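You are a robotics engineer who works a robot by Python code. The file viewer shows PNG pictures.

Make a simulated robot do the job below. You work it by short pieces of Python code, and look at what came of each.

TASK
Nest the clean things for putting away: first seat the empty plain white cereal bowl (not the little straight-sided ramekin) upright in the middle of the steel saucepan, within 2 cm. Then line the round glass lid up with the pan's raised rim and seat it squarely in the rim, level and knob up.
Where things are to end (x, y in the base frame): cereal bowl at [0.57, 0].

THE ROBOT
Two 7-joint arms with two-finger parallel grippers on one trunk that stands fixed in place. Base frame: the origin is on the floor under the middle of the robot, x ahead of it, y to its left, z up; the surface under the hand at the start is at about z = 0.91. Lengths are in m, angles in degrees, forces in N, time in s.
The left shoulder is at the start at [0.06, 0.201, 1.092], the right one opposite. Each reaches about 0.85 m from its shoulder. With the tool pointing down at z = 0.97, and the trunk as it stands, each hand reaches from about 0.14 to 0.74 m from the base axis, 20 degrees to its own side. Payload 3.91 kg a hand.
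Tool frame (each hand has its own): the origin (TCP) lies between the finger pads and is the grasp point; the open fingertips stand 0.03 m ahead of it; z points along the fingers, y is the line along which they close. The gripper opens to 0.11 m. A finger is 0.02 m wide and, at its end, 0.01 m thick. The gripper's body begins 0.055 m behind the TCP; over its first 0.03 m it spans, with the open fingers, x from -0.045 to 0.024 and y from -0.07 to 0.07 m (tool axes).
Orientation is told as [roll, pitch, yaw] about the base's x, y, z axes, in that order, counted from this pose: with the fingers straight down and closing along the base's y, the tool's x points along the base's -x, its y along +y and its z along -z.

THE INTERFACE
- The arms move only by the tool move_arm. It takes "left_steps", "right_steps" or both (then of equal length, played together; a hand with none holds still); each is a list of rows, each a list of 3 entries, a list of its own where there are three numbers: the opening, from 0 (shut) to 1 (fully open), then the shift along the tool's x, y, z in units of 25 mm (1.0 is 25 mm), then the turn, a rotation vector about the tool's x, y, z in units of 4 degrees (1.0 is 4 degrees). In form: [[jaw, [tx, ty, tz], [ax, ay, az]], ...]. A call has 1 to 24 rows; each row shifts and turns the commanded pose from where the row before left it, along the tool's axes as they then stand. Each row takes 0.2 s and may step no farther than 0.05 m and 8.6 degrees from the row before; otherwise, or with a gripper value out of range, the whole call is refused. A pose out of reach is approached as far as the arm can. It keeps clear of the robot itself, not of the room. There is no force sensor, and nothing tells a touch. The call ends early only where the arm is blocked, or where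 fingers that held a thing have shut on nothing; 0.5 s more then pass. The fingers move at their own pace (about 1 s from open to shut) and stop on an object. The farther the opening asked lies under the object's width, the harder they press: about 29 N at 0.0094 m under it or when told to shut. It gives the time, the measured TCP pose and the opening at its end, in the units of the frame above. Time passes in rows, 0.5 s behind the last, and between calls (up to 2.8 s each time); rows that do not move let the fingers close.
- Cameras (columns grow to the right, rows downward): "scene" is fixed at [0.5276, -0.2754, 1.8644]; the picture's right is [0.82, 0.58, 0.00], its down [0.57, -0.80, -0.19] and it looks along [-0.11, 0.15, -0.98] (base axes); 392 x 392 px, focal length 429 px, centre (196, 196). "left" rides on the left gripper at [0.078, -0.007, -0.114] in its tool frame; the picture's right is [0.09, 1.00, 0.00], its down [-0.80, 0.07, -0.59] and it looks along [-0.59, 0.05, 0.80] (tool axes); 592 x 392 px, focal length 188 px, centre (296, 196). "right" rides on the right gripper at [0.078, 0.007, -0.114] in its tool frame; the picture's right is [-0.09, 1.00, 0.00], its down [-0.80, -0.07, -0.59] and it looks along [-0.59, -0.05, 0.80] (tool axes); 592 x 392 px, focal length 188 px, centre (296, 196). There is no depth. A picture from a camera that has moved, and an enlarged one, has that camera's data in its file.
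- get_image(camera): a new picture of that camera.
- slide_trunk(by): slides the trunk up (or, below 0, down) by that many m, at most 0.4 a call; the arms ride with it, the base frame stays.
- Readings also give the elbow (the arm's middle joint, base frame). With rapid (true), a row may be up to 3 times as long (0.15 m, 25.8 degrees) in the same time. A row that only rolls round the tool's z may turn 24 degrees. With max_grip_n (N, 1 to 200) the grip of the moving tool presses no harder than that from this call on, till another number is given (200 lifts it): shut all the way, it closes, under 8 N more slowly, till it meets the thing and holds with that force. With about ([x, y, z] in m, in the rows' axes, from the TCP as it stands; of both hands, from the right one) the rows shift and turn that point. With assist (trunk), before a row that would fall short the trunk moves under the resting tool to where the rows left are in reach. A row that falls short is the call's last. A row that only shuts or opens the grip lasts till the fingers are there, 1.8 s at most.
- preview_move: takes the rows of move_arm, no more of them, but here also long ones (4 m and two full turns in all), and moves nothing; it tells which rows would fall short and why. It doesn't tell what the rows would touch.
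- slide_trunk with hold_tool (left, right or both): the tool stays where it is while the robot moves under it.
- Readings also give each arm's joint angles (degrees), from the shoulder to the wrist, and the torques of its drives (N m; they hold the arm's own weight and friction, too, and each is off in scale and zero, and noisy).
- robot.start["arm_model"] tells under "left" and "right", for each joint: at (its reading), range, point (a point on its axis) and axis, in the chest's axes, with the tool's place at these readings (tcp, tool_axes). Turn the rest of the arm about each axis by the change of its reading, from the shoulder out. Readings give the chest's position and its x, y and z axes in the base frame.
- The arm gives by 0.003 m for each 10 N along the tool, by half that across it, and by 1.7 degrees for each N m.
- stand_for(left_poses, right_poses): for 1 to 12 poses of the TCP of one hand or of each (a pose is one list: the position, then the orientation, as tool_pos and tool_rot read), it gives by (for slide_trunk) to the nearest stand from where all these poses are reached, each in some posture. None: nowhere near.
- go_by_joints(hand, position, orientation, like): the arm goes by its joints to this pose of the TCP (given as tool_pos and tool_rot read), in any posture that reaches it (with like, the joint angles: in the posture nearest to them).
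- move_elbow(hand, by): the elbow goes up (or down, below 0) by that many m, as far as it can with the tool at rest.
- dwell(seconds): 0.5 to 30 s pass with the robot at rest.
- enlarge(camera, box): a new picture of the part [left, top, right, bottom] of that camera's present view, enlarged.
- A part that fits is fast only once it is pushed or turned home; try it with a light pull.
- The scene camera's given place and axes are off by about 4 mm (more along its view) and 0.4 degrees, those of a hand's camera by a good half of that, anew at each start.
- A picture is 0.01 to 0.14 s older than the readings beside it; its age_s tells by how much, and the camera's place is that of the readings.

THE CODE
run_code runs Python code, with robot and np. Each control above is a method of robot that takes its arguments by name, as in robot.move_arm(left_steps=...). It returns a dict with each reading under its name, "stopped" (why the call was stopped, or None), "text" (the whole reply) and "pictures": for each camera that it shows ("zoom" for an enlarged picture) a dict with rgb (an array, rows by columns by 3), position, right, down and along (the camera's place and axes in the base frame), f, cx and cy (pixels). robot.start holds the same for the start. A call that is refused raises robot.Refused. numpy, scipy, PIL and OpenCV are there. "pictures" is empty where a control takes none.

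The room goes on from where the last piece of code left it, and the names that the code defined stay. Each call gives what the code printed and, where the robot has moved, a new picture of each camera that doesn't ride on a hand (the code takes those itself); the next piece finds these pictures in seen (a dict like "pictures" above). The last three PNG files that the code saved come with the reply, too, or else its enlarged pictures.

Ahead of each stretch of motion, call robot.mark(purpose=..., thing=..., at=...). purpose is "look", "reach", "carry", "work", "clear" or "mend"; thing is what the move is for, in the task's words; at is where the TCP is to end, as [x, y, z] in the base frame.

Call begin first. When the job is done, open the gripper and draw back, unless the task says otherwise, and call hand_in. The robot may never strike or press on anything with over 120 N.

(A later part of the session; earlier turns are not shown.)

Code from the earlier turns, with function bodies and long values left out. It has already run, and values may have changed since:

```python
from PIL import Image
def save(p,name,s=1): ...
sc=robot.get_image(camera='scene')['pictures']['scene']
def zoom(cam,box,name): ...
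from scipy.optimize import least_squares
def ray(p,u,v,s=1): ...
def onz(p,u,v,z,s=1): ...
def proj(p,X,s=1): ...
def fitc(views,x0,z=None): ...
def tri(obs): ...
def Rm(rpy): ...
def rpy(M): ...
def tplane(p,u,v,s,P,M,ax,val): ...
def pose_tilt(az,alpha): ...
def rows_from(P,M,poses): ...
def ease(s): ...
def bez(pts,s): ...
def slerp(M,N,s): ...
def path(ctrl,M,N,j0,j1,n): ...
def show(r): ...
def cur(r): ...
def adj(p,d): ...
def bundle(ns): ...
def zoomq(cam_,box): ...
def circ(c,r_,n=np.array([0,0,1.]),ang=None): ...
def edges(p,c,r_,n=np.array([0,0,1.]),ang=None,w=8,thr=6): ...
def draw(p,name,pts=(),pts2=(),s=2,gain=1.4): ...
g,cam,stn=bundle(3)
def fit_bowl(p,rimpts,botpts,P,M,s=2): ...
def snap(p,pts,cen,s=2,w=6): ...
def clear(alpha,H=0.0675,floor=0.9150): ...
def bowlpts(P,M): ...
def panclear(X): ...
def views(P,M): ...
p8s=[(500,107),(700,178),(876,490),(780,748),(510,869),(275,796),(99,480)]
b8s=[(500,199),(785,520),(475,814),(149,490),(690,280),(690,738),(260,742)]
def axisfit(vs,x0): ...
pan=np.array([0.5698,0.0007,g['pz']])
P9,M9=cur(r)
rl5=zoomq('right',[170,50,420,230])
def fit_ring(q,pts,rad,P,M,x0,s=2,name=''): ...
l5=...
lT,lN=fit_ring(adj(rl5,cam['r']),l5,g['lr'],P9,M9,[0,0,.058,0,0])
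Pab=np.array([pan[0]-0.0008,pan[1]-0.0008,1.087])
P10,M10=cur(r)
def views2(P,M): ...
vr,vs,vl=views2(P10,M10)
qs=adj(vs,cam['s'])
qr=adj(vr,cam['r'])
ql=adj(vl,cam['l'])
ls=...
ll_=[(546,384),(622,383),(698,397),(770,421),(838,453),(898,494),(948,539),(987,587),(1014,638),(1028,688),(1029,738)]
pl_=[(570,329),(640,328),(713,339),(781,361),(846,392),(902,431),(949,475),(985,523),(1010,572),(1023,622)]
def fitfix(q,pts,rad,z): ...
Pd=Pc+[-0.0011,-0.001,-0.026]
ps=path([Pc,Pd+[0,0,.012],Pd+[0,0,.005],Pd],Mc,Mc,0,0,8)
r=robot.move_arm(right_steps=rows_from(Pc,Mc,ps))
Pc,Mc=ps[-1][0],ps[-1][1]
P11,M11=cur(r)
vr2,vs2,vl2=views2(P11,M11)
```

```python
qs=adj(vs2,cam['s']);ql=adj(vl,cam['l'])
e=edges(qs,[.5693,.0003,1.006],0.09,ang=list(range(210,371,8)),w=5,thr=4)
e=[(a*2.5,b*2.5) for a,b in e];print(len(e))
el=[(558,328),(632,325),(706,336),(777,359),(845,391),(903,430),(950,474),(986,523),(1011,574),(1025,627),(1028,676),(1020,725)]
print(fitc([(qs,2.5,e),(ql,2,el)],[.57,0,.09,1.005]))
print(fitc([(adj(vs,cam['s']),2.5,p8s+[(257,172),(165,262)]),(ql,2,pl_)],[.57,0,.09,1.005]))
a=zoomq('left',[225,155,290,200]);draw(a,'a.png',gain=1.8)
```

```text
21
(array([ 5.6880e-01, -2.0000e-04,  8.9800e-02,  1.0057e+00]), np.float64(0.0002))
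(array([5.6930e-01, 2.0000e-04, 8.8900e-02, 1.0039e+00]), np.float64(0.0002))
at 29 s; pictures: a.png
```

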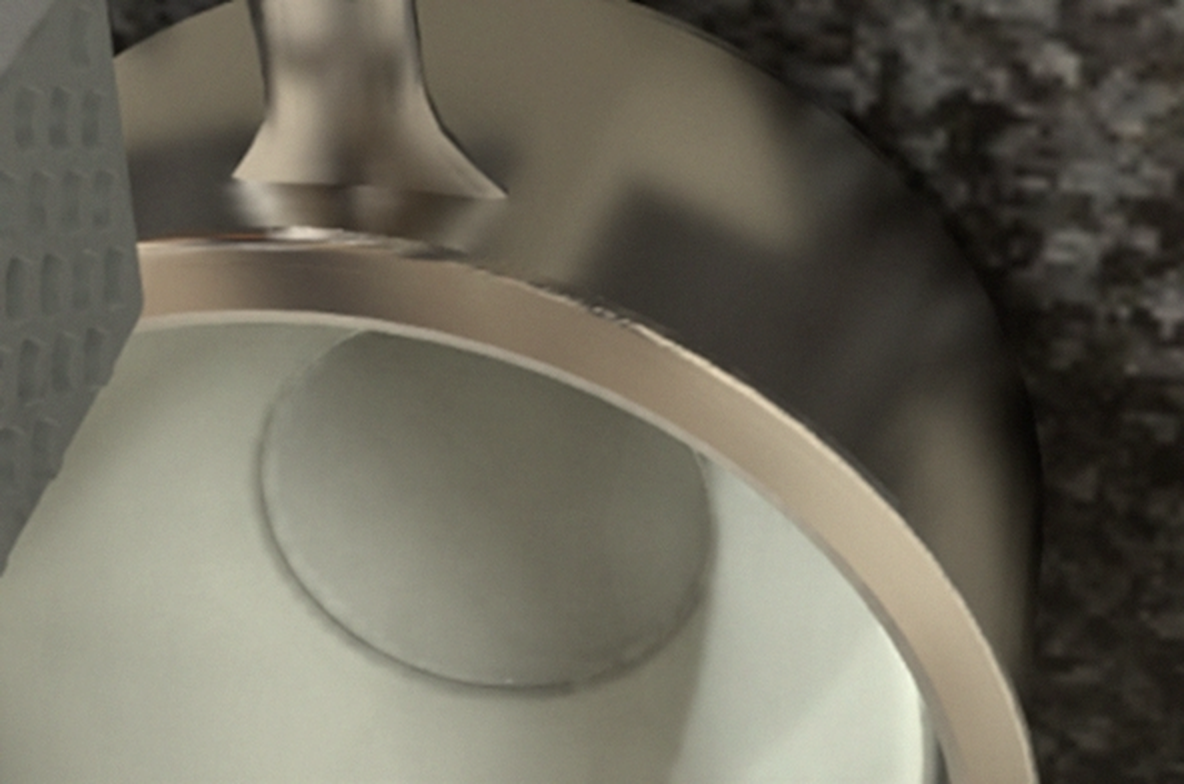

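```python
Pend=np.array([0.44,-0.21,1.19])
robot.mark(purpose='clear',thing='glass lid',at=[float(x) for x in Pend])
Pa=Pc+[0,0,0.0035]
ps=[(Pc+[0,0,.002],Mc,.62),(Pa,Mc,.62),(Pa,Mc,.62),(Pa,Mc,.62)]
ps+=path([Pa,Pa+[0,0,.08],Pa+[-.01,-.02,.12],Pend],Mc,Mc,.62,1.0,12)
r=robot.move_arm(right_steps=rows_from(Pc,Mc,ps)); show(r)
Pc,Mc=ps[-1][0],ps[-1][1]
vs3=zoomq('scene',[238,128,348,238]);qs=adj(vs3,cam['s'])
e=edges(qs,[.569,0,1.0057],0.0898,w=4,thr=4)
draw(vs3,'v_s.png',e,proj(qs,circ([.569,0,1.0057+.0425],.0205)),s=2.5)
print(fitc([(qs,1,e)],[.57,0,.09,1.005],1.0057))
vl3=zoomq('left',[175,135,300,215]);draw(vl3,'v_l.png',[],np.array(el)/2)
sc3=robot.get_image(camera='scene')['pictures']['scene']
Image.fromarray(np.hstack([sc['rgb'],sc3['rgb']])).resize((1568,784),Image.LANCZOS).save('cmp.png')
```

```text
{'stopped': None, 'time': 32.2, 'right_tool_pos': [0.4408, -0.2081, 1.1906], 'right_tool_rot': [0.1, 0.0, -72.1], 'right_grip_width': 0.1098, 'right_joint angles': [-26.5, 14.6, -15.3, 83.2, -15.9, 86.8, 85.1], 'right_joint torques': [-3.13, -7.96, 2.73, -5.95, 0.0, -0.01, -0.04], 'right_elbow': [0.1365, -0.2816, 1.4166], "right joints allow a turn about the tool's z of": [90.0, -260.0], 'chest position': [0.0021, -0.0001, 1.0924]}
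(array([ 0.5685, -0.    ,  0.09  ]), np.float64(0.0002))
at 32 s; pictures: scene, v_s.png, v_l.png, cmp.png
```

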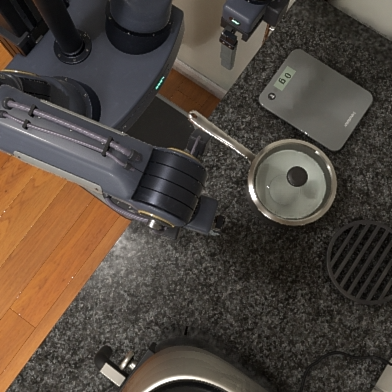

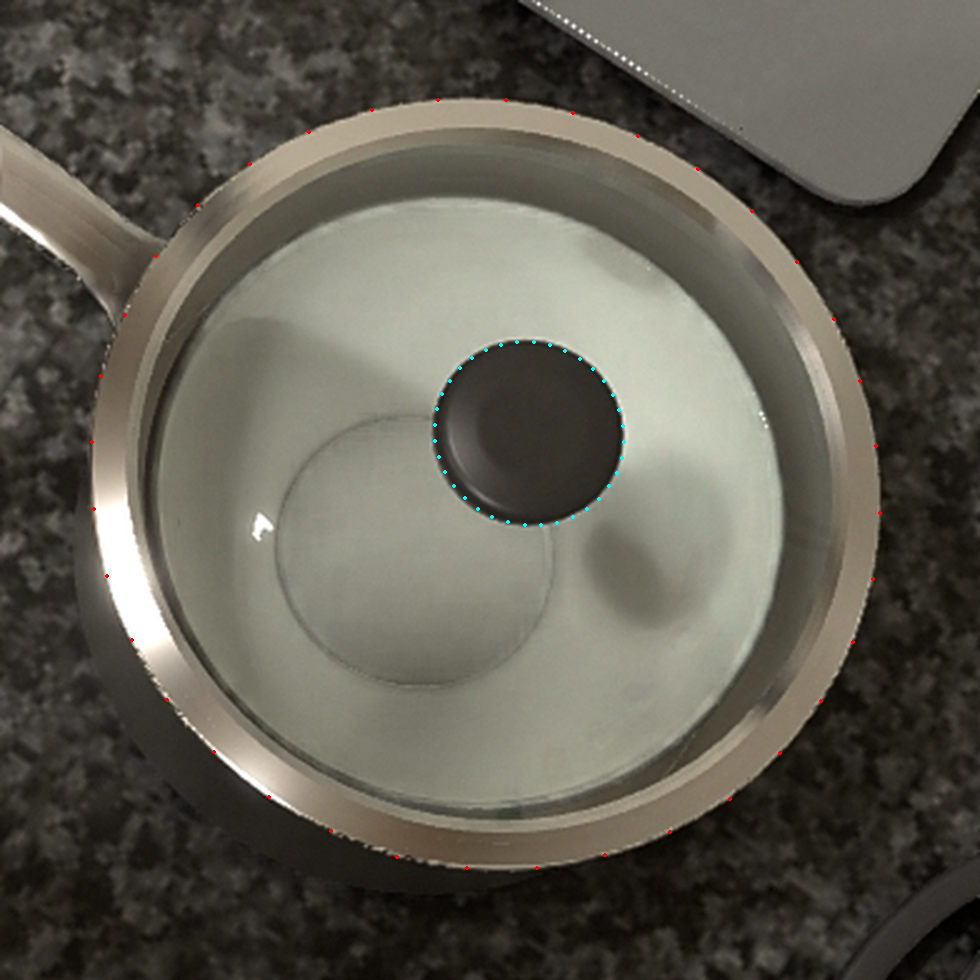

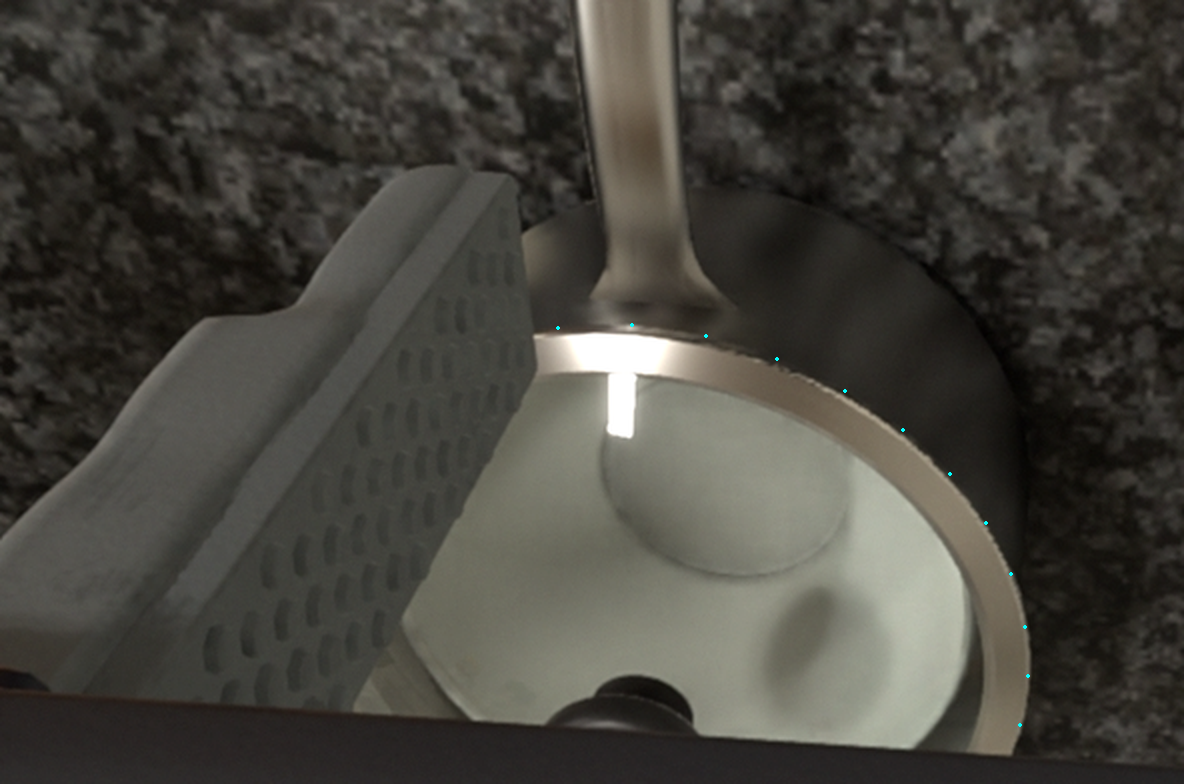

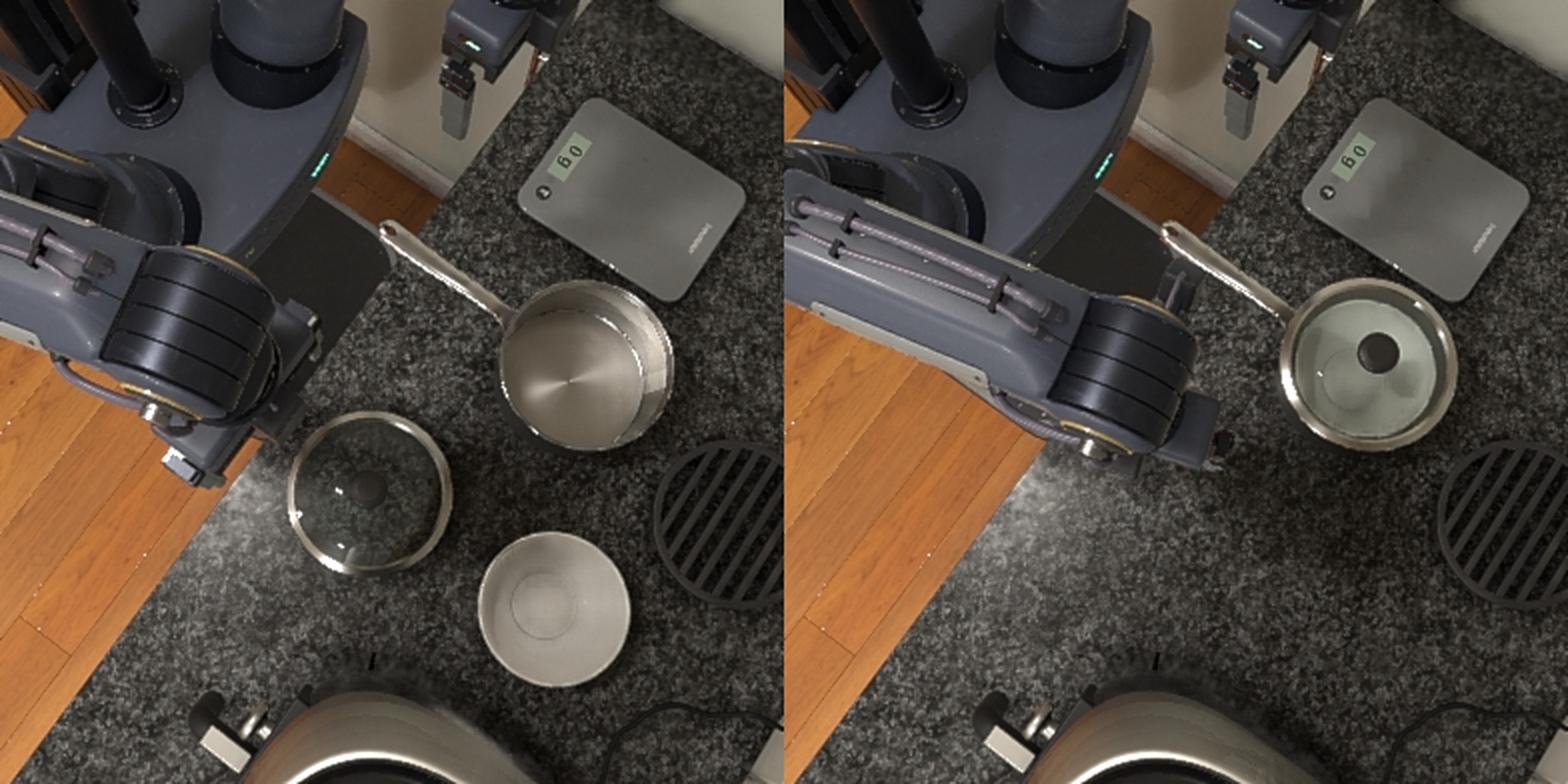

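Request:
hand_in()

```text
Handed in.
```

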